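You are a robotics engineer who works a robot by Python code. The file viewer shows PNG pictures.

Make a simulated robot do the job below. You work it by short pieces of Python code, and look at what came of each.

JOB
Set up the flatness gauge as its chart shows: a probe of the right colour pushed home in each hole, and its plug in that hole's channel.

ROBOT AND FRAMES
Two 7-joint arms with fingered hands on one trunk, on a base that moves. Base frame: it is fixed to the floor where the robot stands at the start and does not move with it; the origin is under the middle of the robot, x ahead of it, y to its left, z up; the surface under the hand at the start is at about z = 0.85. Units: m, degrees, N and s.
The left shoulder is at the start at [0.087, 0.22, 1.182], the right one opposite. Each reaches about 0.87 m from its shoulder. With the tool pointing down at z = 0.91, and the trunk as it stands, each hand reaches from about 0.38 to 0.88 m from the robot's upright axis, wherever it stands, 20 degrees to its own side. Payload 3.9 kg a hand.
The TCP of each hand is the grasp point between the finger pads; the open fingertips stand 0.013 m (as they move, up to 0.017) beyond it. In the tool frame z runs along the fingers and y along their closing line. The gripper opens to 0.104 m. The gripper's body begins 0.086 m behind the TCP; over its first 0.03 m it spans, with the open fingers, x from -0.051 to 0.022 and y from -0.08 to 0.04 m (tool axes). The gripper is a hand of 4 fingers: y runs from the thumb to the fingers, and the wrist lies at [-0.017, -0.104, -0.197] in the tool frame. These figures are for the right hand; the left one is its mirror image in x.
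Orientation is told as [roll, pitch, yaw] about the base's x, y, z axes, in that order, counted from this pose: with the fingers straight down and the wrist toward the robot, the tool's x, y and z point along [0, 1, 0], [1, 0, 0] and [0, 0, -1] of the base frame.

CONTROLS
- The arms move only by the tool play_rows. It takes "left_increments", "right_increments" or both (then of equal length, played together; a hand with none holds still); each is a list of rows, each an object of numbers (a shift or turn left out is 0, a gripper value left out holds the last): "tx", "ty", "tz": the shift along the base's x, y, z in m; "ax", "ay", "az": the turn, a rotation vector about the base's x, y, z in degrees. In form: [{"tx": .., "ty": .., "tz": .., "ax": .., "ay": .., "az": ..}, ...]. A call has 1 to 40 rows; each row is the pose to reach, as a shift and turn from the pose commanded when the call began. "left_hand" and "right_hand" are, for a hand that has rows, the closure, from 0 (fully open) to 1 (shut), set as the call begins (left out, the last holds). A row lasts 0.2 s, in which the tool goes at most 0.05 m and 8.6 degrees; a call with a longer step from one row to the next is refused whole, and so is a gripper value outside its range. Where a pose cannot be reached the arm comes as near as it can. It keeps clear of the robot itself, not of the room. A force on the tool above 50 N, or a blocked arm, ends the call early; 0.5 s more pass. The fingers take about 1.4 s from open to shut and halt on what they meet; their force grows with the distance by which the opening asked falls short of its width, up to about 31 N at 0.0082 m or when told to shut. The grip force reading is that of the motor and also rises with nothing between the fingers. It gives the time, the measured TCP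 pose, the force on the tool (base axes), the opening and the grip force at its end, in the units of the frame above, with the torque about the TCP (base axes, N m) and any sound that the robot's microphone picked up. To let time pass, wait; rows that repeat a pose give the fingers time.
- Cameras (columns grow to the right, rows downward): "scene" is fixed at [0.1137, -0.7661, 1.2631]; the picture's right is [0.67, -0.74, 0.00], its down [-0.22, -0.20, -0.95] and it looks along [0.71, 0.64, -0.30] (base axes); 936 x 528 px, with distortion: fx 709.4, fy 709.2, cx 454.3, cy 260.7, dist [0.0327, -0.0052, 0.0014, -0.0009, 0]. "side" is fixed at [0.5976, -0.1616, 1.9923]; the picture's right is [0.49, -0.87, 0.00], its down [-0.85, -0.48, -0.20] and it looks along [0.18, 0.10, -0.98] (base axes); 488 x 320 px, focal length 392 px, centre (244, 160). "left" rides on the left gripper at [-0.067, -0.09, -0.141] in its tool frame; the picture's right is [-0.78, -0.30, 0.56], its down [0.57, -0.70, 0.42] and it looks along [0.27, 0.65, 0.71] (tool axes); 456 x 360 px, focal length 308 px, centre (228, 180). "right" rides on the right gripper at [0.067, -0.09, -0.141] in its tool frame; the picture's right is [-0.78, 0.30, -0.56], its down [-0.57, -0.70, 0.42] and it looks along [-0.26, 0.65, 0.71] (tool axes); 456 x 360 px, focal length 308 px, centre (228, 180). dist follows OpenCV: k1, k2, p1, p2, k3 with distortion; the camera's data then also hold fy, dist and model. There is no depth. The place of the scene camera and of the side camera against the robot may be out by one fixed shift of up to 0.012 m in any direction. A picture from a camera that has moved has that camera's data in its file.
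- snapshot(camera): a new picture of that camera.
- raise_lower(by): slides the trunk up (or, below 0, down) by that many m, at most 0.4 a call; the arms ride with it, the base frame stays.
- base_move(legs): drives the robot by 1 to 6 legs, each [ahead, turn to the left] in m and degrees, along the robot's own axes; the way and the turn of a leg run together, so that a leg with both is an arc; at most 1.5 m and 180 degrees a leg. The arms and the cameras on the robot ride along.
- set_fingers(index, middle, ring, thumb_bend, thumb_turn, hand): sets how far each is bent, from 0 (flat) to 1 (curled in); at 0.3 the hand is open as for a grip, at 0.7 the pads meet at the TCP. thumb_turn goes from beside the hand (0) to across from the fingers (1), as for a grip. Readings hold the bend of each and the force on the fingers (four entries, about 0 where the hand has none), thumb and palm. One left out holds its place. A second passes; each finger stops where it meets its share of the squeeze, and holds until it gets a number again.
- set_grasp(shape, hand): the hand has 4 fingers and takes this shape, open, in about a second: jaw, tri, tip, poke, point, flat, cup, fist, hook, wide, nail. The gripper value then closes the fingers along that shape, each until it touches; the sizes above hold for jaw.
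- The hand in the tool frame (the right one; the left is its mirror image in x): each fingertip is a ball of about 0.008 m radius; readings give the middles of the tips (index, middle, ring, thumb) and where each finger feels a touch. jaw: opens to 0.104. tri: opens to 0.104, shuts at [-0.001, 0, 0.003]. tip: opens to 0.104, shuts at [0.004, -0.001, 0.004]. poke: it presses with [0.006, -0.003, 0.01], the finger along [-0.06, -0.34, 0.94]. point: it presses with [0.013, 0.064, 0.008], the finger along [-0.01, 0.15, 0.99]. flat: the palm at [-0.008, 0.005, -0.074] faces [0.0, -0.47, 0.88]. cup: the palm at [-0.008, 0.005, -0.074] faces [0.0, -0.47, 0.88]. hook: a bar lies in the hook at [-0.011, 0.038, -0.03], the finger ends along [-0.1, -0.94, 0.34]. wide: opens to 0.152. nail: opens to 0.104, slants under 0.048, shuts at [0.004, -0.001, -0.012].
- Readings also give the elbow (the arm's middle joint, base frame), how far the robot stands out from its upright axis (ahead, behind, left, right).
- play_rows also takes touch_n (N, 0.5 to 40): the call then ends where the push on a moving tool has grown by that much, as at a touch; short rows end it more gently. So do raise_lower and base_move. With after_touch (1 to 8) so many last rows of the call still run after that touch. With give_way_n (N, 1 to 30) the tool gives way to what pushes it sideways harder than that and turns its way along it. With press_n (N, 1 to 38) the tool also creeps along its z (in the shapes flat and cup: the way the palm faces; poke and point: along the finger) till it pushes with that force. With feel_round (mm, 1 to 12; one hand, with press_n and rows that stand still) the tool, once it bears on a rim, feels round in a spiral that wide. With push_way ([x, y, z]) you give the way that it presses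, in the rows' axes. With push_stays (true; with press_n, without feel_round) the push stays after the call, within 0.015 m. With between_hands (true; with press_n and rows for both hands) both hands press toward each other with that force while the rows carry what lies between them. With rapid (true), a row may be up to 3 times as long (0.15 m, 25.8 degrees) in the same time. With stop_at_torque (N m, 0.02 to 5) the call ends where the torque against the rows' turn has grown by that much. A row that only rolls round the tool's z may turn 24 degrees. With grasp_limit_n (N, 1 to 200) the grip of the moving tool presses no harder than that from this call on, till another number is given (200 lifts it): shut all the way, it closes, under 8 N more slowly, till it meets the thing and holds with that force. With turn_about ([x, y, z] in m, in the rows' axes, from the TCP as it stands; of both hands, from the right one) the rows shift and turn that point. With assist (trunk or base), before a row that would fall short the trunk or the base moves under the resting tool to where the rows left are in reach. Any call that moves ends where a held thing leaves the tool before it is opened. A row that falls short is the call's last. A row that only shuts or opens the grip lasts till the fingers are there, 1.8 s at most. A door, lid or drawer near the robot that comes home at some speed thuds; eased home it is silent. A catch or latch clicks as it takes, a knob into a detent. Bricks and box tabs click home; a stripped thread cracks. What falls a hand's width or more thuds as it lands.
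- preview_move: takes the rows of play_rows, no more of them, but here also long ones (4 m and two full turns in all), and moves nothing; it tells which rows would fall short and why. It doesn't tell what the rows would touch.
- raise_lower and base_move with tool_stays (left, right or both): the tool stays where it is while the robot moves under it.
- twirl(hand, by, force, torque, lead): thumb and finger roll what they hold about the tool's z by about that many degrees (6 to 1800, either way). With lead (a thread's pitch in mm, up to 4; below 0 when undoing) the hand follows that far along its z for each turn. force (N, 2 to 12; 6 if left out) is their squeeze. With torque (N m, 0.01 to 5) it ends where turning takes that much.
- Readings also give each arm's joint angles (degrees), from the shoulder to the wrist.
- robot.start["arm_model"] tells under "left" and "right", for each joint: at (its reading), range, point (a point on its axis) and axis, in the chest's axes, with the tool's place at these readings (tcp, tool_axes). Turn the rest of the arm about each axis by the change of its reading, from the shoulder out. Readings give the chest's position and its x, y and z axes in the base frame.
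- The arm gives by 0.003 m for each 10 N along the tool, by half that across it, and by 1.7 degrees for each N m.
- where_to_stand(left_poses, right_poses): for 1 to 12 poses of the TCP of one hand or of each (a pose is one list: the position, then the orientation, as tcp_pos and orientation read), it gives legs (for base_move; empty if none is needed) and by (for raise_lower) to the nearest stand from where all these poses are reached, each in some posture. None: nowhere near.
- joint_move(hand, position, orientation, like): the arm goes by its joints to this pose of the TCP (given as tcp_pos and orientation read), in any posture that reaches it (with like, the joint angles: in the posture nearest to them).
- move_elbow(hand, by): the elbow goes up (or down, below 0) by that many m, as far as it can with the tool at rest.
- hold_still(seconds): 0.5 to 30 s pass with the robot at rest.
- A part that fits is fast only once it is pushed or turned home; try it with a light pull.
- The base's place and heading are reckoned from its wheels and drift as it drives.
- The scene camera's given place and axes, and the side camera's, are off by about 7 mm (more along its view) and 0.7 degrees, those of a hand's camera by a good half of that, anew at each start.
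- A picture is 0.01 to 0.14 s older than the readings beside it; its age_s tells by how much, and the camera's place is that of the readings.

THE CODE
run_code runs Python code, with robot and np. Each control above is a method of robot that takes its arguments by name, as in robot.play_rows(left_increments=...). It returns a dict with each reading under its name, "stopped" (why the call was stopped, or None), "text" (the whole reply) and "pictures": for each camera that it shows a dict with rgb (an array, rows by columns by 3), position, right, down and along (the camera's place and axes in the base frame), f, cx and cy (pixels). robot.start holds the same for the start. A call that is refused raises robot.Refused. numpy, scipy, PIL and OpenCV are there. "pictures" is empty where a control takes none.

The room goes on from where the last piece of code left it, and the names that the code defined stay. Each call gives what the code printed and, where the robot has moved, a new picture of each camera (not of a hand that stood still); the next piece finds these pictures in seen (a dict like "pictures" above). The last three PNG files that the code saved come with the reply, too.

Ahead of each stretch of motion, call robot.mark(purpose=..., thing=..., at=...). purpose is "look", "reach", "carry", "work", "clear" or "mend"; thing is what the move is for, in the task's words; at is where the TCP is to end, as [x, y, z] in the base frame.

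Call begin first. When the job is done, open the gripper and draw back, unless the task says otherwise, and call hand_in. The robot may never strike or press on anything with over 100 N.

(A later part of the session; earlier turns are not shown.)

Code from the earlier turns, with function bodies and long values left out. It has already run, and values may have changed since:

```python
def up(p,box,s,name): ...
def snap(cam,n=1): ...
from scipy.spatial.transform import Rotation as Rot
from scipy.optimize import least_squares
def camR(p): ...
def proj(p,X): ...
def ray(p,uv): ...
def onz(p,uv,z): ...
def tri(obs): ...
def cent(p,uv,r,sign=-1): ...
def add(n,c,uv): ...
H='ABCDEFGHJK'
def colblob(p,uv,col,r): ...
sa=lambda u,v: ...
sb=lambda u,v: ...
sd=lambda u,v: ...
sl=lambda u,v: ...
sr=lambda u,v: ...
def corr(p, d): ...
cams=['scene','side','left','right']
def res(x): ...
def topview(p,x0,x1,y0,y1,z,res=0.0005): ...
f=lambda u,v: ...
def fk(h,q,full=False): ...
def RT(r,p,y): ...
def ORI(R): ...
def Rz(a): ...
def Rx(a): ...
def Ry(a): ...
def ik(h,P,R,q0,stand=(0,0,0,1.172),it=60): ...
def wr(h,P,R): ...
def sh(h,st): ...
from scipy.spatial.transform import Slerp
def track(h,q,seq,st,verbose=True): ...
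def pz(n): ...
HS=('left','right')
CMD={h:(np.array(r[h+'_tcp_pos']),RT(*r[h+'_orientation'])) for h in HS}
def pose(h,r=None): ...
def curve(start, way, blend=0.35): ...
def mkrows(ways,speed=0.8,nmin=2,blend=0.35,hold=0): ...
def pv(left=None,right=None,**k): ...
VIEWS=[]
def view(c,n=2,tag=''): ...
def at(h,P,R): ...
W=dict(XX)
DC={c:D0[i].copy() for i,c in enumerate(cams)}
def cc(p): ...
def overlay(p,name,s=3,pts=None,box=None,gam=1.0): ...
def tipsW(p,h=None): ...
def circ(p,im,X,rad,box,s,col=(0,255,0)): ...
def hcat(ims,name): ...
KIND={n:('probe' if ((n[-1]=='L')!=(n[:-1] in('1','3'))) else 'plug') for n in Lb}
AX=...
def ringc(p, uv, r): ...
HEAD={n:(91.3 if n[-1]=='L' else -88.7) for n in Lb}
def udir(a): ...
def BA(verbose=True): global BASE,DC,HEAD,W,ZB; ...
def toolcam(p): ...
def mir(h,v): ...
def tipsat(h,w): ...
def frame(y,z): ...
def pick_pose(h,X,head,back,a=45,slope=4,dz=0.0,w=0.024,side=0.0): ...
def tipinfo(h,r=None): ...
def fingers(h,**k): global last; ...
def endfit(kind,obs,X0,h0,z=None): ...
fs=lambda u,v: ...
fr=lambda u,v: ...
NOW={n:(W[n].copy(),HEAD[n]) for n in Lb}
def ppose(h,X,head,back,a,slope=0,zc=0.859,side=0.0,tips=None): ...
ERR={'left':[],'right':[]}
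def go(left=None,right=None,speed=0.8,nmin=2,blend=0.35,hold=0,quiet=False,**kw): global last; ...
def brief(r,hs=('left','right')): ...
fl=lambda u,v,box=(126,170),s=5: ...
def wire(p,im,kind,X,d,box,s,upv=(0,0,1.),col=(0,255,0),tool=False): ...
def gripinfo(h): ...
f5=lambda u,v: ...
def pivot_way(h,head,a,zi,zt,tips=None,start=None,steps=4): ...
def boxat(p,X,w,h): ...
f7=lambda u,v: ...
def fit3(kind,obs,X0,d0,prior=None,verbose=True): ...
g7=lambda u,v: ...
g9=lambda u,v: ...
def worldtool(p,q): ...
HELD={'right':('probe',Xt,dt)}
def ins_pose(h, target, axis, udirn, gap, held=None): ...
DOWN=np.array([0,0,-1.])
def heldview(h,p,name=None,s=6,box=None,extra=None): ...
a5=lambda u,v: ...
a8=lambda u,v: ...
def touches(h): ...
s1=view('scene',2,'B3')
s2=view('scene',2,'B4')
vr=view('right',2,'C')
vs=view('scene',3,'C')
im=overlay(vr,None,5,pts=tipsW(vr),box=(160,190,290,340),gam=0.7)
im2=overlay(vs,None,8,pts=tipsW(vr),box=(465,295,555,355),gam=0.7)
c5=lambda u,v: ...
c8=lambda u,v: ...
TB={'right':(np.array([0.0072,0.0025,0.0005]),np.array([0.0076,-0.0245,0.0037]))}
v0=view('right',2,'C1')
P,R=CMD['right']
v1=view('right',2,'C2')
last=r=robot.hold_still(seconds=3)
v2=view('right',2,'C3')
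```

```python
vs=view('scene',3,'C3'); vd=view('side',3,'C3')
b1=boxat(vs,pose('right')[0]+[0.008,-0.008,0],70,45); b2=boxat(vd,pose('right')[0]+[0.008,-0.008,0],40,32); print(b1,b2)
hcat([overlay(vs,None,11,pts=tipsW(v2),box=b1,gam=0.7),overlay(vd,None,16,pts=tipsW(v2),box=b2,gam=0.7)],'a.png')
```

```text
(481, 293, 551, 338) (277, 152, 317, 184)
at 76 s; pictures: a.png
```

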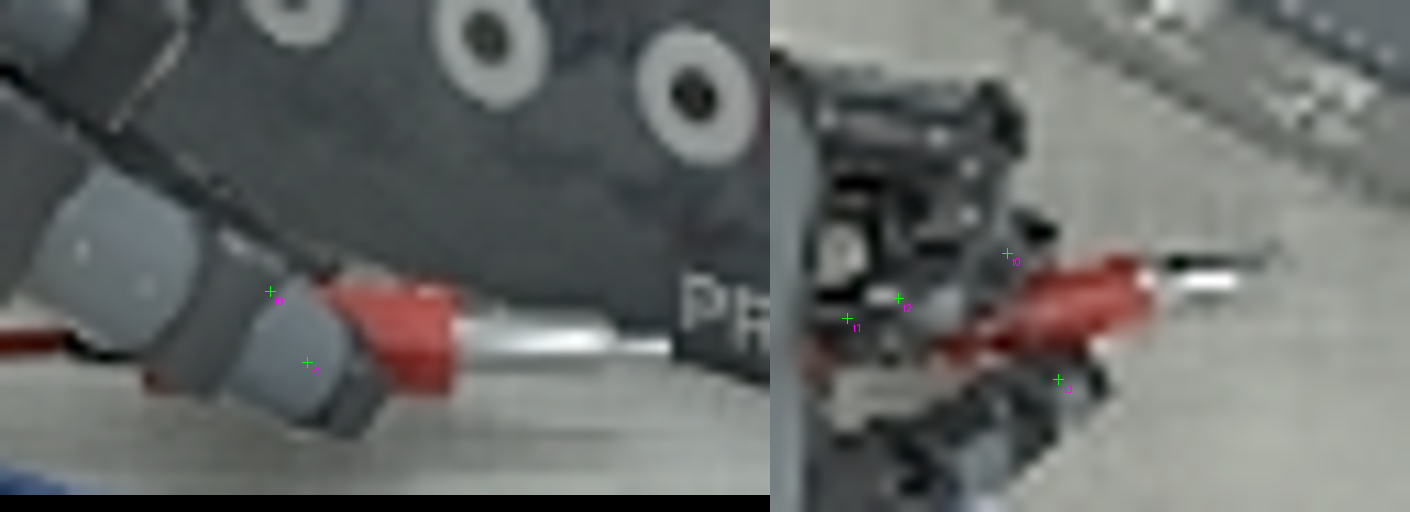

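```python
d6=lambda u,v:(180+(u-960)/6,200+v/6); s11=lambda u,v:(b1[0]+u/11,b1[1]+v/11); d16=lambda u,v:(b2[0]+(u-770)/16,b2[1]+v/16)
tcr=toolcam(v2); tsc=worldtool(v2,cc(vs)); tsd=worldtool(v2,cc(vd))
Xt,dt=fit3('probe',[(tcr,'rear',d6(1176,128),1),(tcr,'boot',d6(1185,62),1),(tsc,'tip',s11(672,350),.5),(tsc,'front',s11(458,340),.5),(tsc,'boot',s11(65,337),1),(tsd,'tip',d16(1280,262),.5),(tsd,'front',d16(1148,285),.4)],[0.008,-0.005,0.004],[-.55,0,.8])
t=np.array(last['right_fingertips']); M=(t[0]+t[3])/2; print('pinch along',(M-Xt)@dt,'off',(M-Xt)-dt*((M-Xt)@dt))
HELD['right']=('probe',Xt,dt)
uK=udir(-105)
P,R=ins_pose('right',W['K'],DOWN,uK,0.012); print(P,ORI(R))
Pr,Rr=CMD['right']
Rm=Slerp([0,1],Rot.from_matrix([Rr,R]))([0.12,0.55]).as_matrix()
Pv,_=ins_pose('right',[0.815,-0.05,0.85],DOWN,uK,0.025)
wayK=[(Pr+[-0.005,0.005,0.015],Rm[0]),(np.array([0.815,-0.12,0.925]),Rm[1]),(Pv,R)]
for P_,R_ in wayK: print(P_+R_@(Xt+dt*0.047), 'ringPIP',P_+R_@[-0.035,0.018,-0.031],'PIP',P_+R_@[0.0105,0.03,-0.033])
pv(right=wayK,speed=0.6)
```

```text
probe [ 0.0079 -0.0045  0.0051] [-0.5102 -0.0657  0.8575] [-0.   0.6 -0.  -0.6 -0.4 -0.2  0.1  0.5  0.3 -0.5  0.9 -0.7 -0.4  0.5]
pinch along -0.001927651564509817 off [-0.0015 -0.001  -0.001 ]
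[ 0.915  -0.0093  0.9896] [30.7531 -3.7665 -8.6999]
[ 0.8545 -0.227   0.8699] ringPIP [ 0.8442 -0.178   0.9358] PIP [ 0.8325 -0.1456  0.9038]
[ 0.8228 -0.1422  0.8823] ringPIP [ 0.8338 -0.1448  0.9643] PIP [ 0.8326 -0.0978  0.961 ]
[ 0.815 -0.05   0.875] ringPIP [ 0.8283 -0.108   0.9326] PIP [ 0.8442 -0.072   0.9583]
rows 21
every row is in reach
right fingertips at the last pose, as now bent (base frame): [[0.826, -0.054, 0.925], [0.804, -0.096, 0.965], [0.798, -0.115, 0.959], [0.802, -0.048, 0.922]]
at 76 s; pictures: scene, side
```

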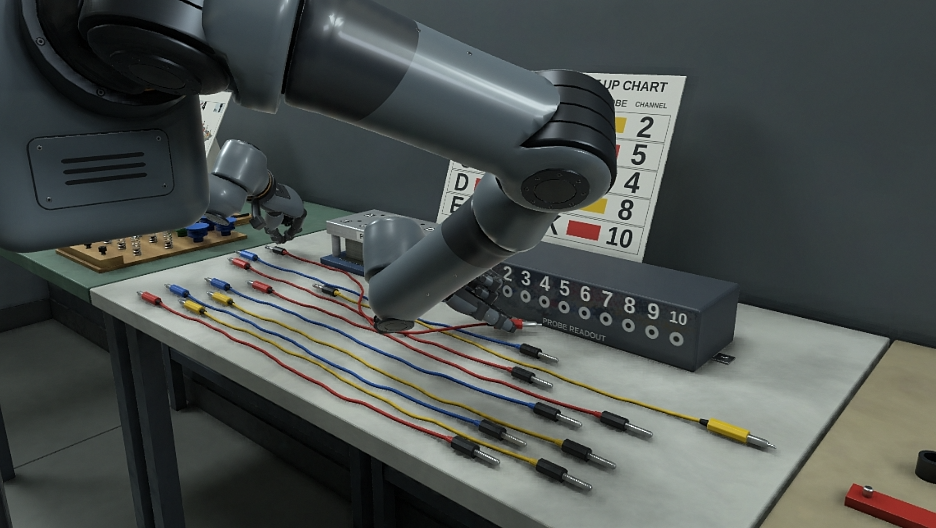

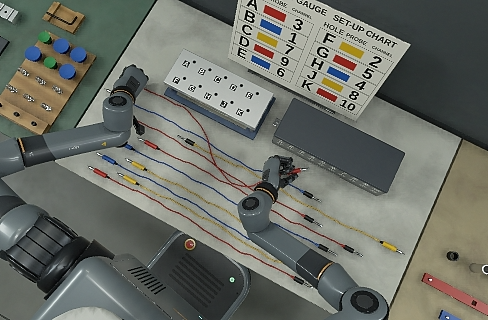

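```python
robot.mark(purpose='carry',thing='red probe to hole K',at=list(P))
r=go(right=wayK,speed=0.65); gripinfo('right')
v3=view('right',2,'C4'); vs=view('scene',2,'C4')
hcat([heldview('right',v2,box=(180,195,260,310)) if False else overlay(v2,None,6,pts=tipsW(v2),box=(180,195,260,310),gam=0.7),heldview('right',v3,box=(180,195,260,310)),heldview('right',vs,s=5)],'a.png')
```

```text
t 80.0 stopped: None
right tcp [0.8183, -0.0595, 0.9225] [31.0, -3.7, -8.8] F [-0.4, 0.2, 0.2] T [0.01, 0.0, 0.0] w 0.0099 ff 7.4 q [39, 36, -72, 110, 5, -54, 103]
right pinch centre [ 0.0076 -0.0055  0.0032] line [-0.0408  0.999   0.0204] contacts [([2.4, -5.2, -0.8], 23), ([1.6, 5.9, 0.0], 18)]
box right (180, 195, 260, 310) 6
box scene (364, 213, 484, 343) 5
at 81 s; pictures: scene, right, side, a.png
```

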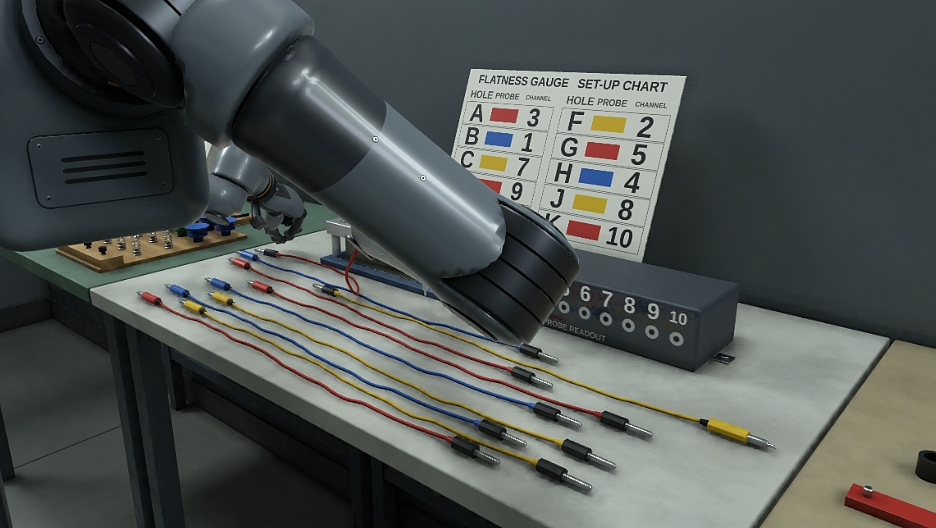

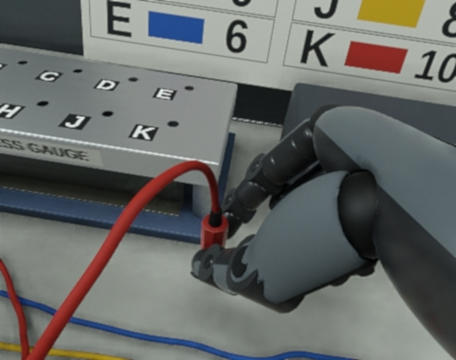

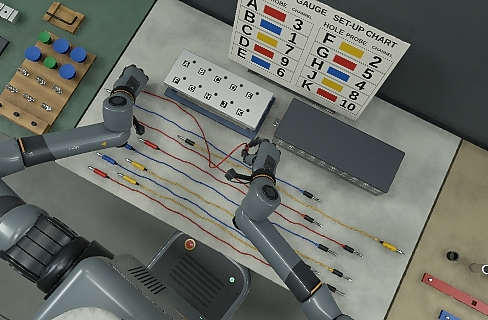

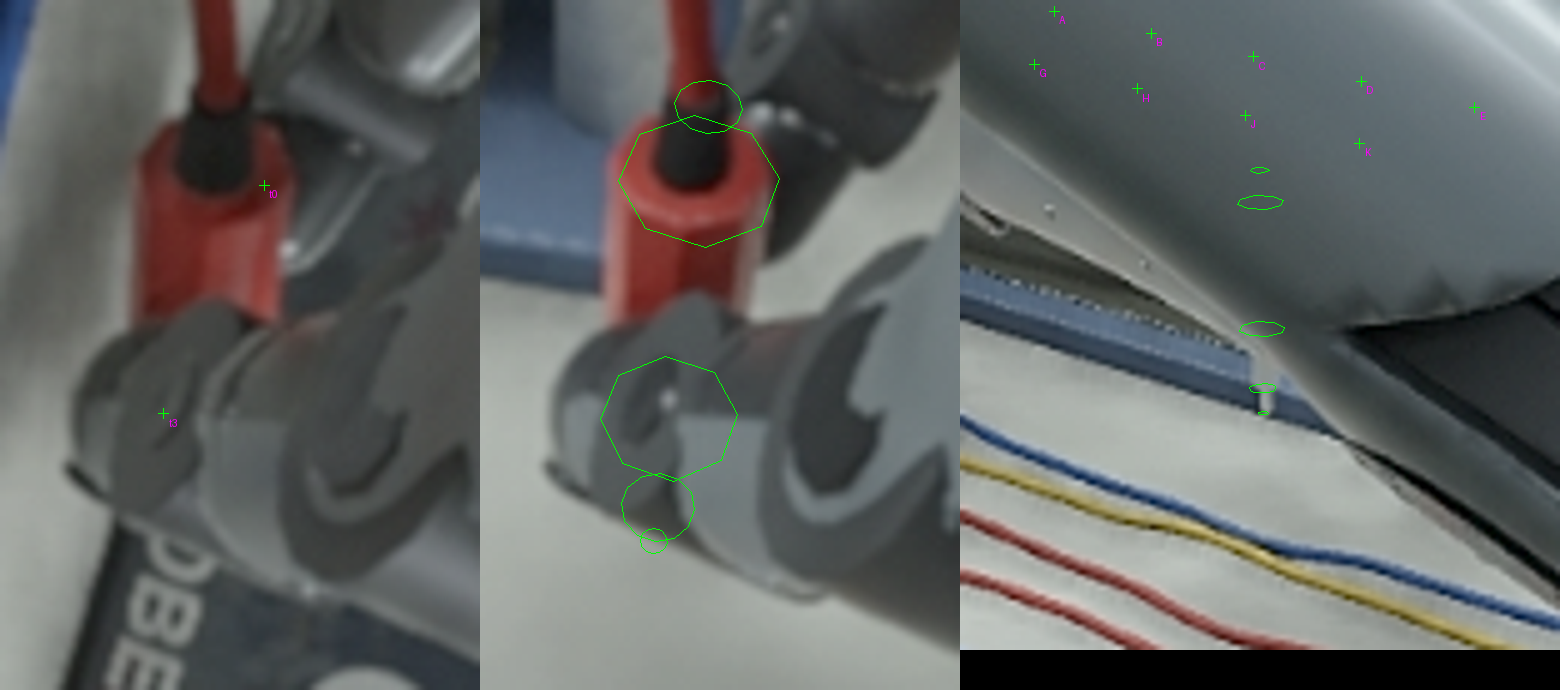

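```python
def holeobs(p,names,r=None):
    q=cc(p); out={}
    for n in names:
        z=(W[n]-q['position'])@q['along']; uv=proj(q,W[n])[0]
        if z<0.03 or not(8<uv[0]<p['rgb'].shape[1]-8 and 8<uv[1]<p['rgb'].shape[0]-8): continue
        rr=0.0043*q['f']/z
        c=cent(p,uv,rr*1.35+0.7); out[n]=c; p['obs'][n]=c
    print({n:np.round(c-proj(q,W[n])[0],1).tolist() for n,c in out.items()})
holeobs(v3,'CDEHJK')
P,R=ins_pose('right',W['K'],DOWN,uK,0.008)
Pr,Rr=CMD['right']
r=go(right=[(np.array([Pr[0]+0.01,Pr[1]+0.005,P[2]+0.018]),R),(P+[0,0,0.014],R),(P,R)],speed=0.6); gripinfo('right')
v4=view('right',2,'K'); vs=view('scene',2,'K'); vd=view('side',2,'K')
hcat([heldview('right',v4,s=5,box=(110,170,270,330)),heldview('right',vs,s=5)],'a.png')
```

```text
{'C': [1.0, 0.3], 'D': [0.7, 0.2], 'E': [0.5, 0.2], 'H': [1.4, 0.3], 'J': [0.9, 0.2], 'K': [0.6, 0.1]}
t 82.9 stopped: None
right tcp [0.9172, -0.0104, 0.9864] [30.9, -3.4, -8.5] F [-0.3, 0.9, -1.0] T [0.01, -0.02, -0.03] w 0.0099 ff 7.3 q [55, 23, -68, 93, 21, -54, 96]
right pinch centre [ 0.0082 -0.0055  0.0032] line [-0.0857  0.9962  0.0122] contacts [([1.9, -5.2, -0.5], 16), ([-0.9, 6.0, 0.8], 8)]
box right (110, 170, 270, 330) 5
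box scene (385, 155, 505, 285) 5
at 83 s; pictures: scene, right, side, a.png
```

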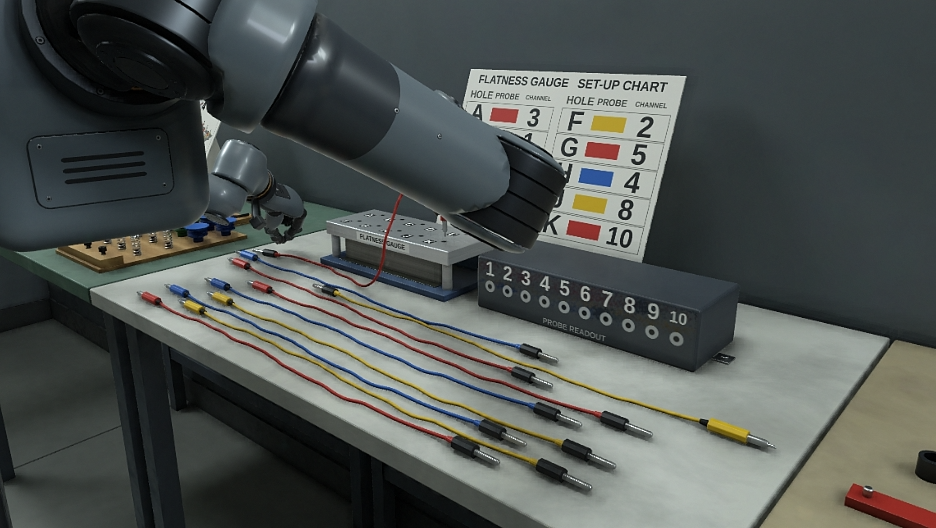

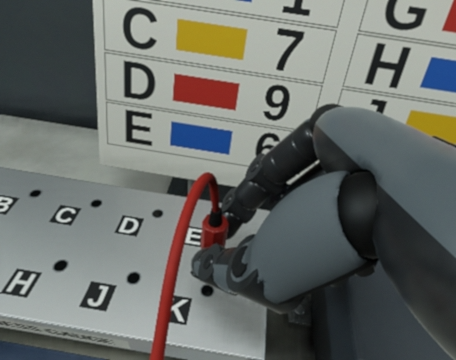

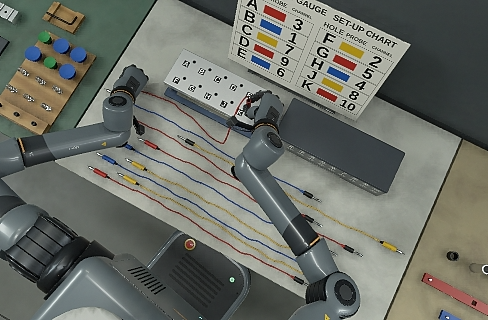

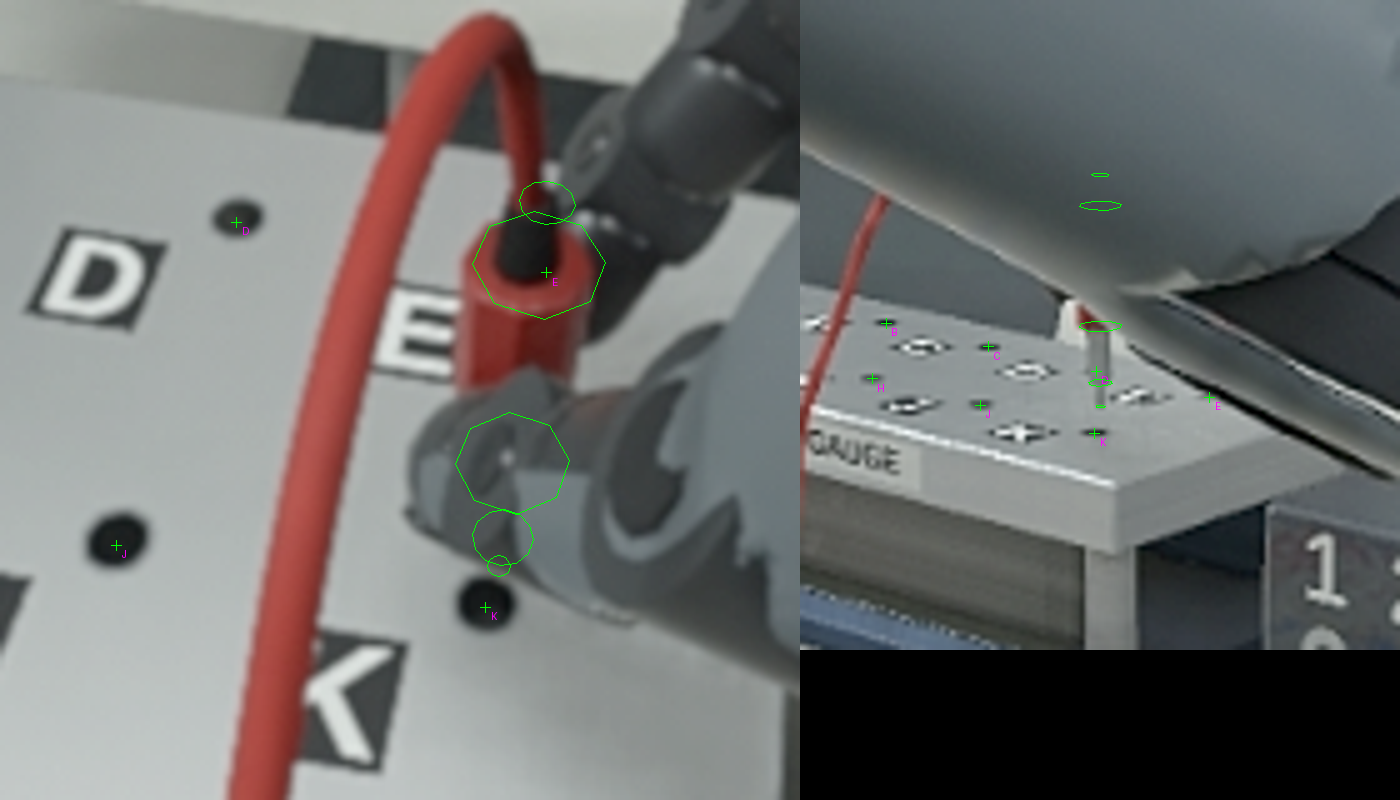

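```python
rs=robot.snapshot(camera='right'); print([k for k in rs.keys()][:8], rs.get('right_tcp_pos'), last['right_tcp_pos'])
MOUNT={}
for h in HS:
    L=[(p['tag'],p['pose'][1].T@(p['position']-p['pose'][0]),p['pose'][1].T@camR(p)) for p in VIEWS if p['cam']==h and p.get('pose') is not None]
    A=np.array([l[1] for l in L]); print(h,np.median(A,0),A.std(0)); print(np.round((A-np.median(A,0))*1000,1).tolist())
    S_=robot.start; P_,R_=pose(h,S_); p=S_['pictures'][h]; print('start',R_.T@(p['position']-P_),(R_.T@camR(p)).T)
    MOUNT[h]=(np.median(A,0),Rot.from_matrix([l[2] for l in L]).mean().as_matrix()); print(MOUNT[h][1].T)
print(np.mean(ERR['right'],0),np.std(ERR['right'],0),np.mean(ERR['left'],0),np.std(ERR['left'],0))
print(np.round(np.array(ERR['right'])[:,:3]*1000,1).tolist())
```

```text
['stopped', 'text', 'taken', 'pictures'] None [0.9172, -0.0104, 0.9864]
left [-0.0667 -0.0907 -0.1409] [0.0007 0.0008 0.0006]
[[0.0, 0.0, -0.7], [0.3, 0.6, 0.6], [1.5, -0.5, -0.6], [0.1, -1.0, 0.5], [-1.0, -1.8, -0.4], [-0.1, 0.7, 0.6], [-0.6, 0.2, -1.0], [0.0, 0.2, 0.0], [-1.1, -0.3, 0.6]]
start [-0.0659 -0.0908 -0.1413] [[-0.7767 -0.2969  0.5556]
 [ 0.5718 -0.7023  0.424 ]
 [ 0.2643  0.647   0.7152]]
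[[-0.7756 -0.2957  0.5576]
 [ 0.5727 -0.7012  0.4248]
 [ 0.2654  0.6488  0.7132]]
right [ 0.0671 -0.0903 -0.1412] [0.001  0.0011 0.0007]
[[2.2, -2.3, -1.0], [0.6, 0.7, -0.7], [1.5, 0.5, -2.1], [0.0, 0.6, 1.1], [-1.3, 0.1, 0.3], [-1.3, -0.0, 0.2], [0.2, 0.3, -0.4], [1.6, -0.8, 0.1], [1.0, 0.9, 0.3], [-0.9, 0.8, 0.5], [-1.0, 0.2, -0.4], [-1.0, 0.0, -0.3], [-0.6, -3.3, 0.0], [1.5, 1.9, 0.8], [0.7, 1.1, 0.3], [0.3, 1.0, -0.8], [-0.3, -0.0, 0.8], [0.2, -0.7, 1.1], [0.3, -0.9, 0.0], [-0.1, -0.3, 1.1], [-1.1, -0.4, -0.3], [-0.9, -0.8, -0.7], [-1.1, -0.7, -0.7], [-0.3, 1.3, -0.5], [0.4, -0.9, -0.3]]
start [ 0.0664 -0.0908 -0.1415] [[-0.7751  0.2982 -0.5571]
 [-0.5743 -0.7001  0.4243]
 [-0.2635  0.6488  0.7139]]
[[-0.7757  0.2965 -0.5571]
 [-0.5728 -0.7014  0.4242]
 [-0.265   0.6481  0.7139]]
[ 0.001  -0.0004 -0.0002 -0.0103  0.0728 -0.0588] [0.0005 0.0007 0.0008 0.2116 0.2579 0.1976] [ 0.0006 -0.0006  0.0001 -0.0003 -0.1425  0.1061] [0.0013 0.0005 0.0002 0.0835 0.1617 0.0978]
[[0.8, -1.1, -0.9], [0.8, -1.1, -1.5], [1.3, -0.6, -0.8], [0.6, -0.6, 0.0], [1.0, 0.6, 1.0], [1.2, 0.4, 0.0], [0.3, 0.5, -0.2], [2.2, -1.1, 0.8]]
at 83 s; pictures: none, as the robot has not moved
```

```python
Mp=np.array([0.0669,-0.0904,-0.1412]); MR=MOUNT['right'][1]
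MOUNT={'right':(Mp,MR),'left':(Mp*[-1,1,1],np.diag([-1,1,1.])@MR@np.diag([-1,1,1.]))}
def camat(h,P,R,p=None):
    q=dict(p) if p else dict(f=308.3,cx=228.,cy=180.,cam=h); q['position']=P+R@MOUNT[h][0]; q['right'],q['down'],q['along']=(R@MOUNT[h][1]).T; return q
def toolcam(p): return corr(camat(p['cam'],np.zeros(3),np.eye(3),p),DC[p['cam']])
BIAS={'right':np.array([0.0008,-0.0003,-0.0002]),'left':np.array([0.0004,-0.0004,0.0])}
def fuse(p,cmd=None):
    h=p['cam']; Rs=camR(p)@MOUNT[h][1].T; Ps=p['position']-Rs@MOUNT[h][0]
    L=[(Ps,Rs),p['pose']]+([(cmd[0]+BIAS[h],cmd[1])] if cmd else [])
    P=np.mean([l[0] for l in L],0); R=Rot.from_matrix([l[1] for l in L]).mean().as_matrix()
    p['pose']=(P,R); p.update(camat(h,P,R,p)); p['fused']=True
for p in VIEWS:
    if p['cam'] in HS and p.get('pose') is not None and not p.get('fused'): fuse(p,CMD['right'] if p is v4 else None)
def view(c,n=2,tag=''):
    p=snap(c,n); p['cam']=c; p['tag']=tag; p['obs']={}; p['pose']=pose(c) if c in HS else None; p['tips']=last.get(c+'_fingertips')
    if c in HS: p['cmd']=CMD[c]; fuse(p,CMD[c])
    VIEWS.append(p); return p
holeobs(v4,'BCDHJK')
def sockobs(p,idx):
    q=cc(p); out={}
    for i in idx:
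        n='s%d'%i; z=(W[n]-q['position'])@q['along']; uv=proj(q,W[n])[0]
        c,a=ringc(p,uv,0.007*q['f']/z); out[n]=np.round(c-uv,1).tolist(); p['obs'][n]=c
    print(out)
def tagv(c,t): return [p for p in VIEWS if p['cam']==c and p['tag']==t][-1]
sockobs(tagv('right','drop'),[1,2,3]); sockobs(tagv('right','up1'),[1,2,3,4,9,10]); sockobs(tagv('right','sq'),[3,4,10]); sockobs(tagv('right','nail'),[3,4,5,6,10])
import inspect
src='''
def BA2(verbose=True):
    global BASE,ZB
    V=[p for p in VIEWS if p['obs']]
    free=[n for n in W if n not in H and not (n[0]=='s' and n[1:].isdigit())]
    ends=[n for n in free if n in KIND]
    hv=[i for i,p in enumerate(V) if p['cam'] in HS]
    def unpack(x):
        D=x[:24].reshape(4,6); b=x[24:27]; g=x[27:31]; s=x[31:34]; zb=x[34]; k=35
        X=dict(zip(free,x[k:k+3*len(free)].reshape(-1,3))); k+=3*len(free)
        hd=dict(zip(ends,x[k:k+len(ends)]*1000)); k+=len(ends)
        N=dict(zip(hv,x[k:].reshape(-1,6)))
        for i,n in enumerate(H): X[n]=g[:3]+Rz(np.degrees(g[3]))@np.array([0.058*(i<5),-0.052*(i%5),0])
        for i in range(10): X['s%d'%(i+1)]=s[:3]+Rz(np.degrees(g[3]))@np.array([0,-0.033*i,0])
        return D,b,X,hd,N,zb,g,s
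    def res(x,rep=False):
        D,b,X,hd,N,zb,g,s=unpack(x); r=[]
        for i,p in enumerate(V):
            q=corr(p,D[cams.index(p['cam'])]+(N[i] if i in N else 0))
            if p['tag']=='start' and p['cam'] in HS:
                Rb=Rz(np.degrees(b[2])); q['position']=Rb@q['position']+[b[0],b[1],0]
                for a in ('right','down','along'): q[a]=Rb@q[a]
            pts=[];sg=[];tp=[]
            for n in p['obs']:
                if ':' in n: e,f_=n.split(':'); pts.append(X[e]+udir(hd[e])*AX[KIND[e]][f_]); sg.append(1.0)
                elif n in('t0','t3'):
                    sg.append(1.0); pts.append(p['tipsW'][n] if 'tipsW' in p else tipsW(p)[n]); tp.append(len(pts)-1)
                else: pts.append(X[n]); sg.append(0.25 if (n in H or n[0]=='s') else 0.5)
            e=proj(q,np.array(pts))-np.array([p['obs'][n] for n in p['obs']],float)
            if tp and p['cam'] in HS: e[tp]=proj(corr(p,D[cams.index(p['cam'])]),np.array(pts)[tp])-np.array([p['obs'][n] for n in p['obs']],float)[tp]
            if rep and p['tag']!='start': print(p['cam'],p['tag'],'max %.1f'%np.abs(e).max(),np.round(N[i]*1000,1) if i in N else '')
            r+=list((e/np.array(sg)[:,None]).ravel())
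        for i,c in enumerate(cams):
            s_=(0.01,0.008) if i<2 else (0.0025,0.004)
            r+=list(D[i,:3]/s_[0])+list(D[i,3:]/s_[1])
        r+=list(b/[0.01,0.01,0.015])
        for i in N: r+=list(N[i]/([0.0006]*3+[0.0022]*3))
        for n in ends: r+=[(X[n][2]-zb)/0.0003,(hd[n]-(91.0 if n[-1]=='L' else -89))/2.0]
        return np.array(r)
    x0=np.r_[np.concatenate([DC[c] for c in cams]),BASE,W['F'],0.0167,W['s1'],ZB,np.concatenate([W[n] for n in free]),[HEAD[n]/1000 for n in ends],np.zeros(6*len(hv))]
    so=least_squares(res,x0,x_scale=0.001,loss='soft_l1',f_scale=2,max_nfev=8)
    D,b,X,hd,N,zb,g,s=unpack(so.x); W.update(X); HEAD.update(hd); BASE=b; ZB=zb
    for i,c in enumerate(cams): DC[c]=D[i]
    if verbose: res(so.x,True)
    print('cost',so.cost,len(so.fun),'zb',zb,'gauge',g,'sock',s); print(D)
'''
exec(src); BA2()
```

```text
{'B': [0.5, -0.3], 'C': [0.2, -0.3], 'D': [-0.0, -0.2], 'H': [0.3, -0.5], 'J': [-0.1, -0.5], 'K': [0.4, -2.0]}
{'s1': [-0.6, 0.5], 's2': [-0.6, 0.5], 's3': [-0.6, 0.3]}
{'s1': [-0.5, 0.6], 's2': [-0.7, 0.4], 's3': [-0.8, 0.2], 's4': [-0.9, -0.1], 's9': [-1.3, -0.6], 's10': [-1.3, -0.8]}
{'s3': [-0.9, 3.3], 's4': [-0.7, 2.8], 's10': [-0.6, 1.1]}
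{'s3': [-0.2, 2.9], 's4': [-0.1, 2.2], 's5': [-0.1, 1.9], 's6': [0.0, 1.6], 's10': [0.2, 0.8]}
left arrive max 0.1 [ 0.  -0.3  0.1  0.2 -0.  -0.1]
right arrive max 0.4 [-0.1 -0.2 -0.   0.1 -0.1  0.1]
left hover1 max 0.9 [-0.1  0.3 -0.  -0.1 -0.   0. ]
right hover1 max 1.2 [-0.3 -0.1  0.2  0.1 -0.2  0.1]
scene hover1 max 0.2 
right nail max 0.7 [ 0.  -0.4 -0.   0.1 -0.1  0.1]
right up1 max 0.4 [ 0.4  0.5 -0.3 -0.1  0.1  0.1]
right sq max 0.2 [ 0.2 -0.9 -0.4  0.2  0.1 -0. ]
right drop max 0.1 [ 0.5  0.1  0.1 -0.   0.2 -0. ]
right C4 max 0.2 [-0.3  0.1 -0.2 -0.  -0.2 -0.1]
right K max 1.3 [ 0.   0.6 -0.  -0.2  0.   0. ]
cost 63.101683449588364 517 zb 0.8566319784940127 gauge [0.9086 0.2087 0.93   0.0168] sock [ 0.881  -0.1234  0.89  ]
[[-0.0093  0.0149 -0.0066 -0.0007 -0.0055  0.0024]
 [-0.0043  0.0105 -0.0047  0.0009  0.0039  0.0054]
 [-0.0009  0.0019  0.0008  0.0071  0.0065 -0.0003]
 [-0.0031 -0.0004  0.0007  0.0049  0.0021  0.0029]]
at 83 s; pictures: none, as the robot has not moved
```

```python
del v4['obs']['K']
tcr=toolcam(v4); e5=lambda u,v:(110+u/5,170+v/5)
s2_=tagv('scene','C3'); d2_=tagv('side','C3')
tsc=worldtool(v2,cc(s2_)); tsd=worldtool(v2,cc(d2_)); tsk=worldtool(v4,cc(vs))
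Xt,dt=fit3('probe',[(tcr,'rear',e5(527,258),.7),(tcr,'boot',e5(532,202),1),(tsc,'tip',s11(672,350),.7),(tsc,'front',s11(458,340),.7),(tsd,'tip',d16(1280,262),.5),(tsd,'front',d16(1148,285),.4),(tsk,'tip',(385+298/5,155+406/5),.5)],[0.008,-0.005,0.004],[-.55,0,.8])
HELD['right']=('probe',Xt,dt)
def cmdpose(h,PR): return (PR[0]-BIAS[h],PR[1])
Pa,Ra=cmdpose('right',ins_pose('right',W['K'],DOWN,uK,0.004)); Pb,_=cmdpose('right',ins_pose('right',W['K'],DOWN,uK,-0.027)); print(Pa,CMD['right'][0],Pb)
robot.mark(purpose='work',thing='red probe into hole K',at=list(Pb))
r=go(right=[(Pa,Ra),(Pb,Ra)],touch_n=3.0,nmin=6,blend=0.02); gripinfo('right')
def depth(h,target,axis):
    kind,Xt,dt=HELD[h]; P,R=pose(h); tip=P+R@(Xt+dt*AX[kind]['tip']); e=tip-target; print('tip in by %.1f mm, off'%(1000*e@axis),np.round(1000*(e-axis*(e@axis)),1))
depth('right',W['K'],DOWN)
v5=view('right',2,'Kin'); vs=view('scene',2,'Kin')
hcat([heldview('right',v5,s=5,box=(150,190,270,320)),heldview('right',vs,s=8,box=(415,190,475,260))],'a.png')
```

```text
probe [ 0.0089 -0.0041  0.0058] [-0.5202 -0.072   0.851 ] [-0.   0.6  0.2 -0.7 -0.4 -0.1 -0.   0.7  0.8 -0.7 -0.6  0.4  0.1  0.3]
[ 0.9137 -0.01    0.9818] [ 0.915  -0.0093  0.9856] [ 0.9137 -0.01    0.9508]
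t 84.9 stopped: stopped in row 6 (right hand): the force on the tool changed by as much as was asked; the commanded pose now lies on the row's line, as far along as the tool got
right tcp [0.915, -0.0093, 0.9601] [31.5, -3.8, -8.2] F [0.2, -0.3, -2.1] T [0.0, -0.06, 0.02] w 0.0099 ff 7.1 q [52, 23, -69, 91, 18, -51, 97]
right pinch centre [ 0.0082 -0.0055  0.0032] line [-0.0857  0.9962  0.0122] contacts [([1.8, -5.3, 0.1], 14), ([-0.5, 7.4, 1.3], 9)]
tip in by 17.5 mm, off [0.2 1.1 0. ]
box right (150, 190, 270, 320) 5
box scene (415, 190, 475, 260) 8
at 85 s; pictures: scene, right, side, a.png
```

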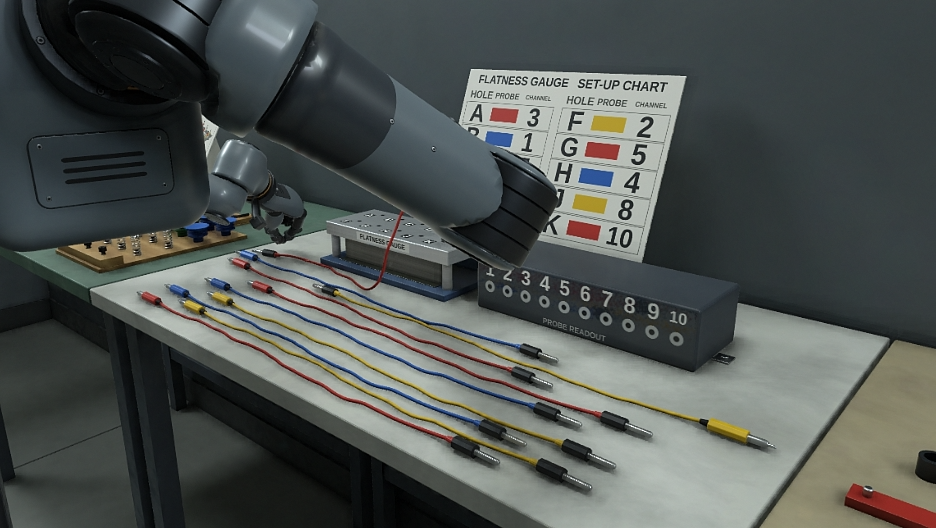

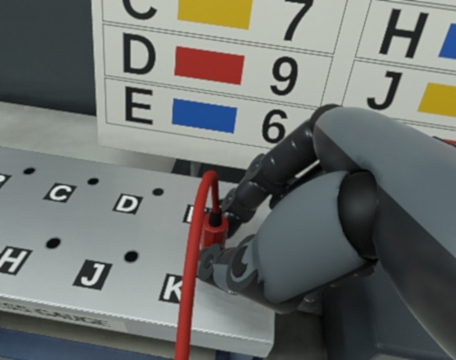

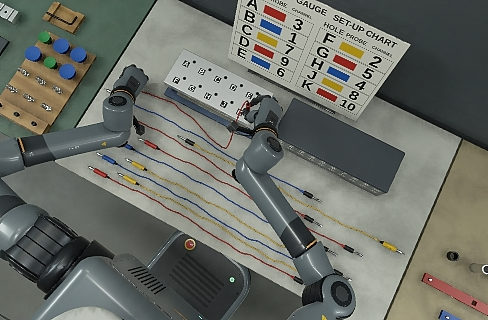

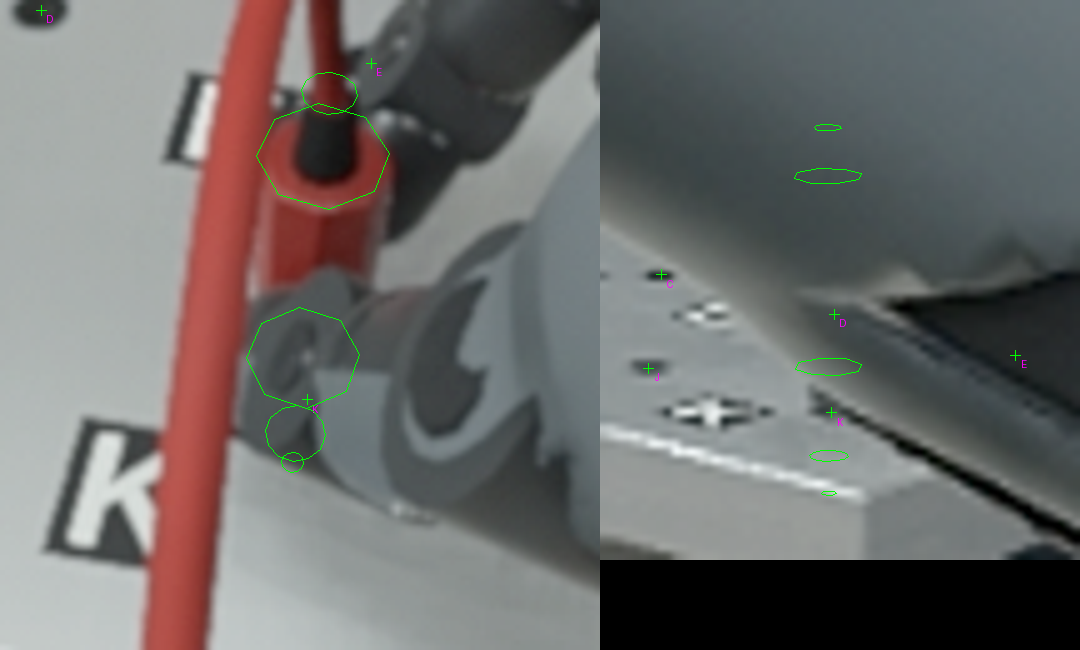

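```python
r=go(right=[(Pb-[0,0,0.002],Ra)],touch_n=11.0,nmin=5); gripinfo('right'); print(r['right_finger forces']); depth('right',W['K'],DOWN)
v5=view('right',2,'Kin'); vs=view('scene',2,'Kin')
hcat([heldview('right',v5,s=5,box=(150,190,270,320)),heldview('right',vs,s=8,box=(415,190,475,260))],'a.png')
```

```text
t 86.2 stopped: None
right tcp [0.9136, -0.0099, 0.9541] [31.8, -3.9, -8.1] F [0.3, -2.3, 4.8] T [0.02, -0.01, -0.01] w 0.0099 ff 8.8 q [52, 22, -69, 90, 17, -50, 97]
right pinch centre [ 0.0082 -0.0045  0.0028] line [-0.0559  0.9983 -0.016 ] contacts [([0.5, -5.5, 1.3], 12), ([-0.3, 5.9, 1.3], 13)]
[8.6, 0.0, 0.1, 0.0, 8.3, 0.0]
tip in by 23.5 mm, off [-1.1  0.8  0. ]
box right (150, 190, 270, 320) 5
box scene (415, 190, 475, 260) 8
at 86 s; pictures: scene, right, side, a.png
```

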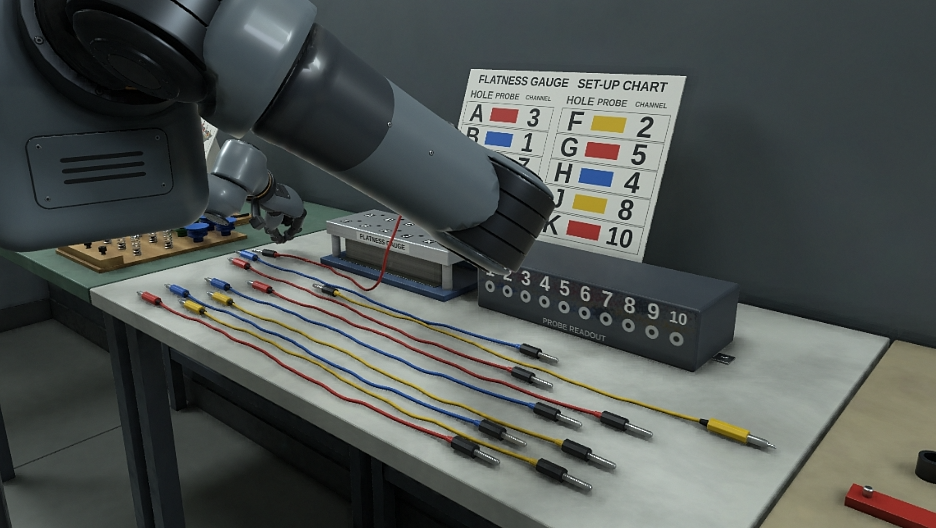

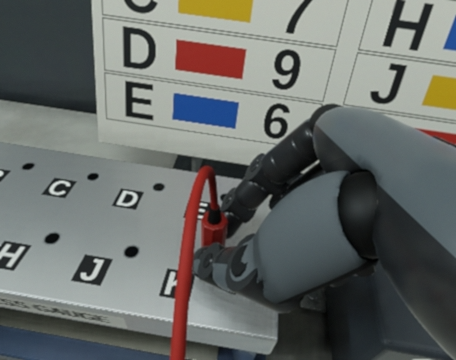

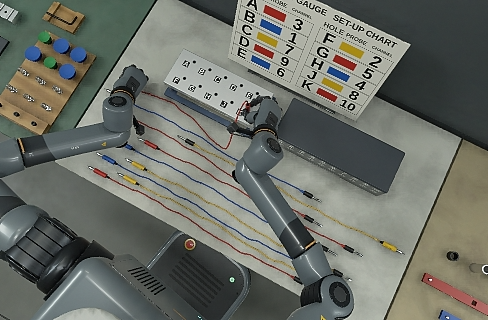

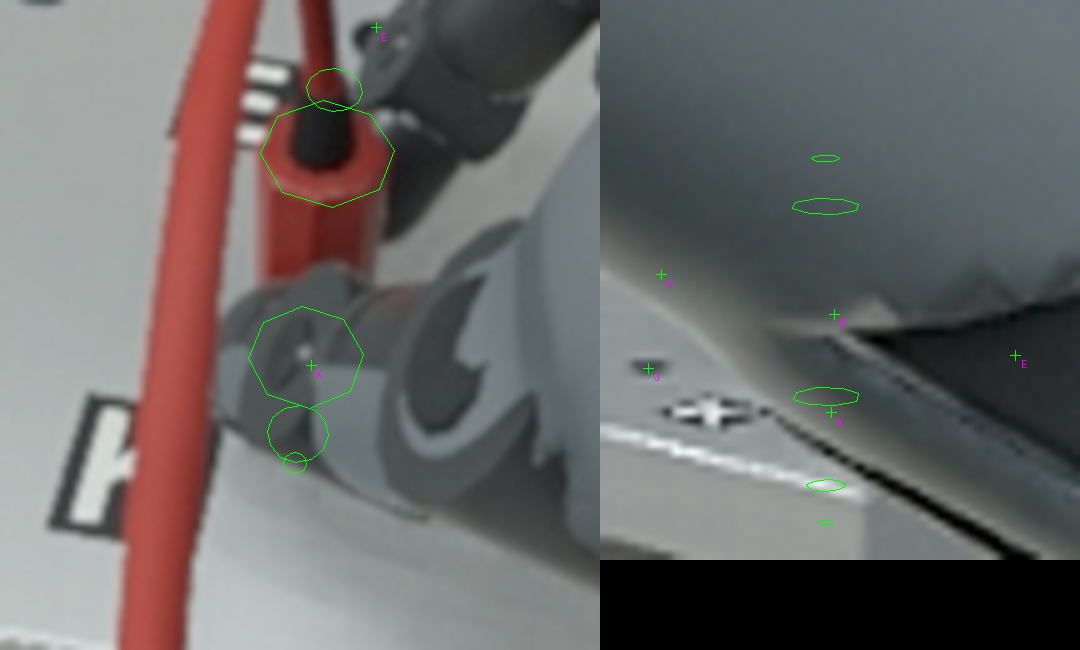

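```python
P,R=CMD['right']
r=go(right=[(P+[0,-0.001,-0.009],R)],touch_n=6.0,nmin=5); gripinfo('right'); print(r['right_finger forces']); depth('right',W['K'],DOWN); print(CMD['right'][0])
v5=view('right',2,'Kin')
heldview('right',v5,'a.png',s=5,box=(150,190,270,320));
```

```text
t 87.5 stopped: None
right tcp [0.9133, -0.0111, 0.9473] [31.9, -3.9, -8.1] F [0.5, -1.0, 7.9] T [0.12, 0.07, 0.03] w 0.0094 ff 8.1 q [51, 22, -70, 89, 16, -49, 97]
right pinch centre [ 0.0087 -0.0049  0.0029] line [-0.0926  0.9953 -0.027 ] contacts [([1.7, -4.5, 0.3], 15), ([-0.4, 6.8, 1.0], 10)]
[8.3, 0.0, 0.0, 0.0, 8.9, 0.0]
tip in by 30.2 mm, off [-1.4 -0.4  0. ]
[ 0.9137 -0.011   0.9398]
box right (150, 190, 270, 320) 5
at 88 s; pictures: scene, right, side, a.png
```

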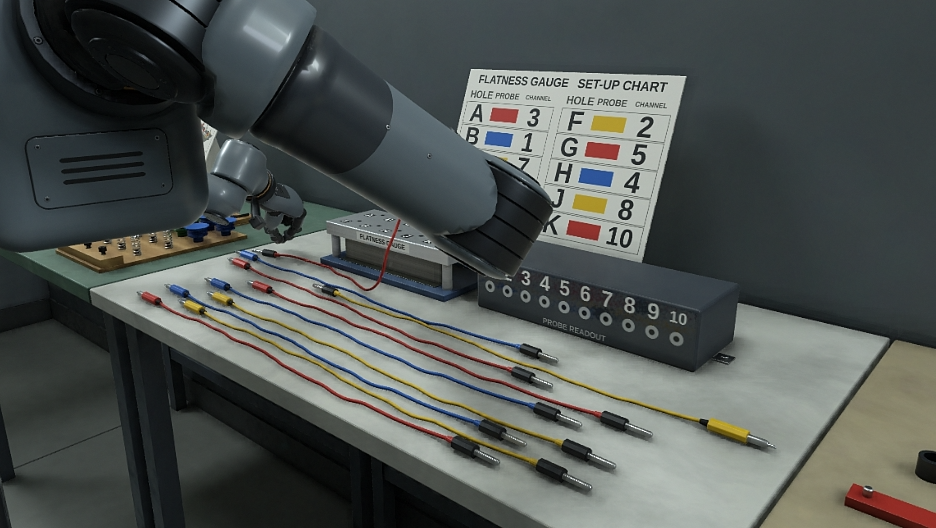

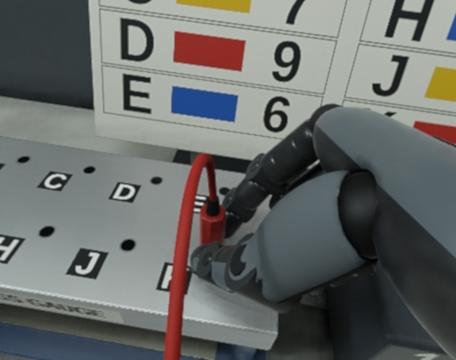

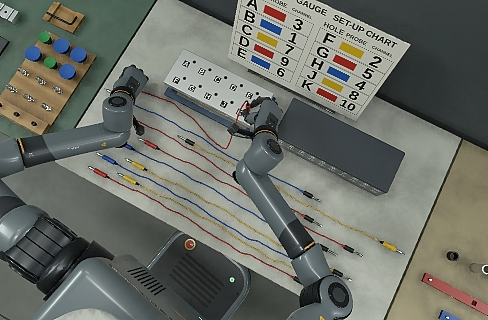

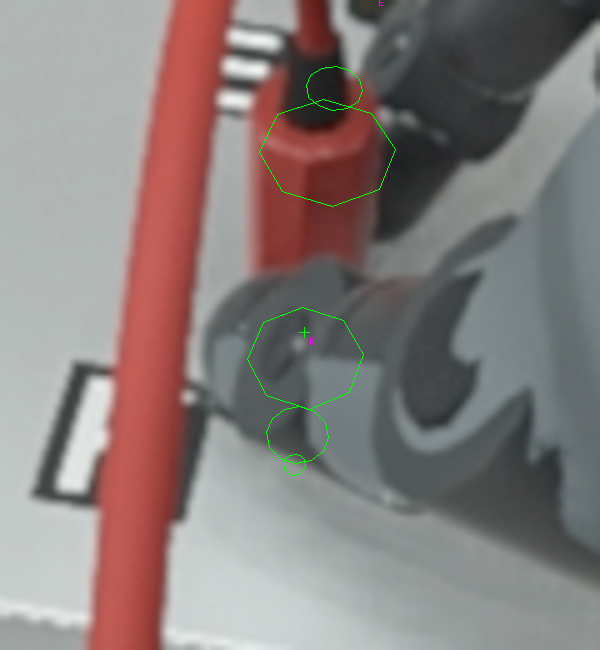

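```python
def refine(p,obs,sp=0.003,sr=0.005):
    q0=cc(p)
    def f(x):
        q=corr(q0,x); return np.r_[((proj(q,np.array([W[n] for n in obs]))-np.array(list(obs.values())))/0.25).ravel(),x[:3]/sp,x[3:]/sr]
    s=least_squares(f,np.zeros(6),x_scale=0.001); print('refine',np.round(s.x*1000,1),'res',np.abs(s.fun[:-6]).max().round(1)); return corr(q0,s.x)
def findholes(p,names,q=None):
    q=q or cc(p); out={}
    for n in names:
        z=(W[n]-q['position'])@q['along']; uv=proj(q,W[n])[0]; rr=0.0043*q['f']/z
        c=cent(p,uv,rr*2.2); out[n]=cent(p,c,rr*1.35+0.7)
    return out
def along_line(q,uv,X0,d):
    ss=np.linspace(-0.02,0.08,1001); e=np.linalg.norm(proj(q,X0+ss[:,None]*d)-np.array(uv),axis=1); i=e.argmin(); return round(ss[i]*1000,1),round(e[i],1)
ks=[p for p in VIEWS if p['cam']=='right' and p['tag']=='Kin']
for p,uv in zip(ks,[(325,158),(321,146),(316,104)]):
    q=refine(p,findholes(p,'CDHJ')); print('top above plate',along_line(q,(150+uv[0]/5,190+uv[1]/5),W['K'],-DOWN))
```

```text
refine [ 0.6 -0.6 -0.2 -1.8 -1.6 -1.2] res 0.3
top above plate (np.float64(50.3), np.float64(0.8))
refine [ 0.2 -1.9 -1.4 -0.4 -2.8 -0.1] res 0.4
top above plate (np.float64(46.0), np.float64(3.0))
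refine [ 0.4 -2.2 -2.7  0.  -2.2 -0.2] res 0.3
top above plate (np.float64(45.6), np.float64(2.2))
at 88 s; pictures: none, as the robot has not moved
```

```python
robot.mark(purpose='work',thing='red probe into hole K',at=[0.914,-0.011,0.958])
P,R=CMD['right']
r=go(right=[(P+[0,0.001,0.007],R)],nmin=1,grasp_limit_n=60,quiet=True); print(r['right_wrist_force'])
r=fingers('right',index=0.66,thumb_bend=0.58)
def grip_pose(h,M,C,axis,udirn,dt):
    Ft=frame(dt,np.array([0,0,-1.])); Fw=frame(np.array(axis,float),np.array(udirn,float)); R=Fw@Ft.T
    return np.array(C)-R@M-BIAS[h],R
dt2=np.array([-0.55,-0.03,0.835]); 
P2,R2=grip_pose('right',np.array([0.0078,0.001,0.0035]),W['K']+[0,0,0.0056+0.029],DOWN,uK,dt2); print(P2,ORI(R2))
r=go(right=[(P2,R2)],nmin=3,speed=0.4); tipinfo('right')
v5=view('right',2,'Kre'); overlay(v5,'a.png',5,pts={**tipsW(v5),'top':W['K']+[0,0,0.0456]},box=(150,170,290,320),gam=0.7);
```

```text
[1.3, -2.1, -0.4]
right w 0.0252 ff 0.1 bend [0.66, 1.0, 1.0, 0.57, 0.95] F [-0.2, -0.6, -0.2] stopped None
right index [ 0.929  -0.0037  0.9485] thumb [0.889  0.0008 0.948 ] tool [0.008  0.0133 0.005 ] [ 0.0081 -0.0269  0.0026] forces [0.1, 0.0, 0.1, 0.0, 0.0, 0.0] {}
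[ 0.9085 -0.007   0.9634] [ 33.3722  -1.7186 -12.3931]
t 90.7 stopped: None
right tcp [0.9081, -0.0044, 0.9644] [33.3, -1.6, -12.3] F [1.3, -0.6, -0.3] T [0.02, -0.02, -0.02] w 0.026 ff 0.7 q [50, 21, -67, 92, 16, -55, 100]
right index [0.9237 0.0017 0.9654] thumb [0.8835 0.0094 0.9659] tool [0.0081 0.014  0.0046] [ 0.0081 -0.0269  0.0026] forces [1.4, 0.0, 0.0, 0.0, 0.0, 0.0] {'right_touch': [[0.007, 0.0068, 0.0033], None, None, None]}
at 91 s; pictures: scene, right, side, a.png
```

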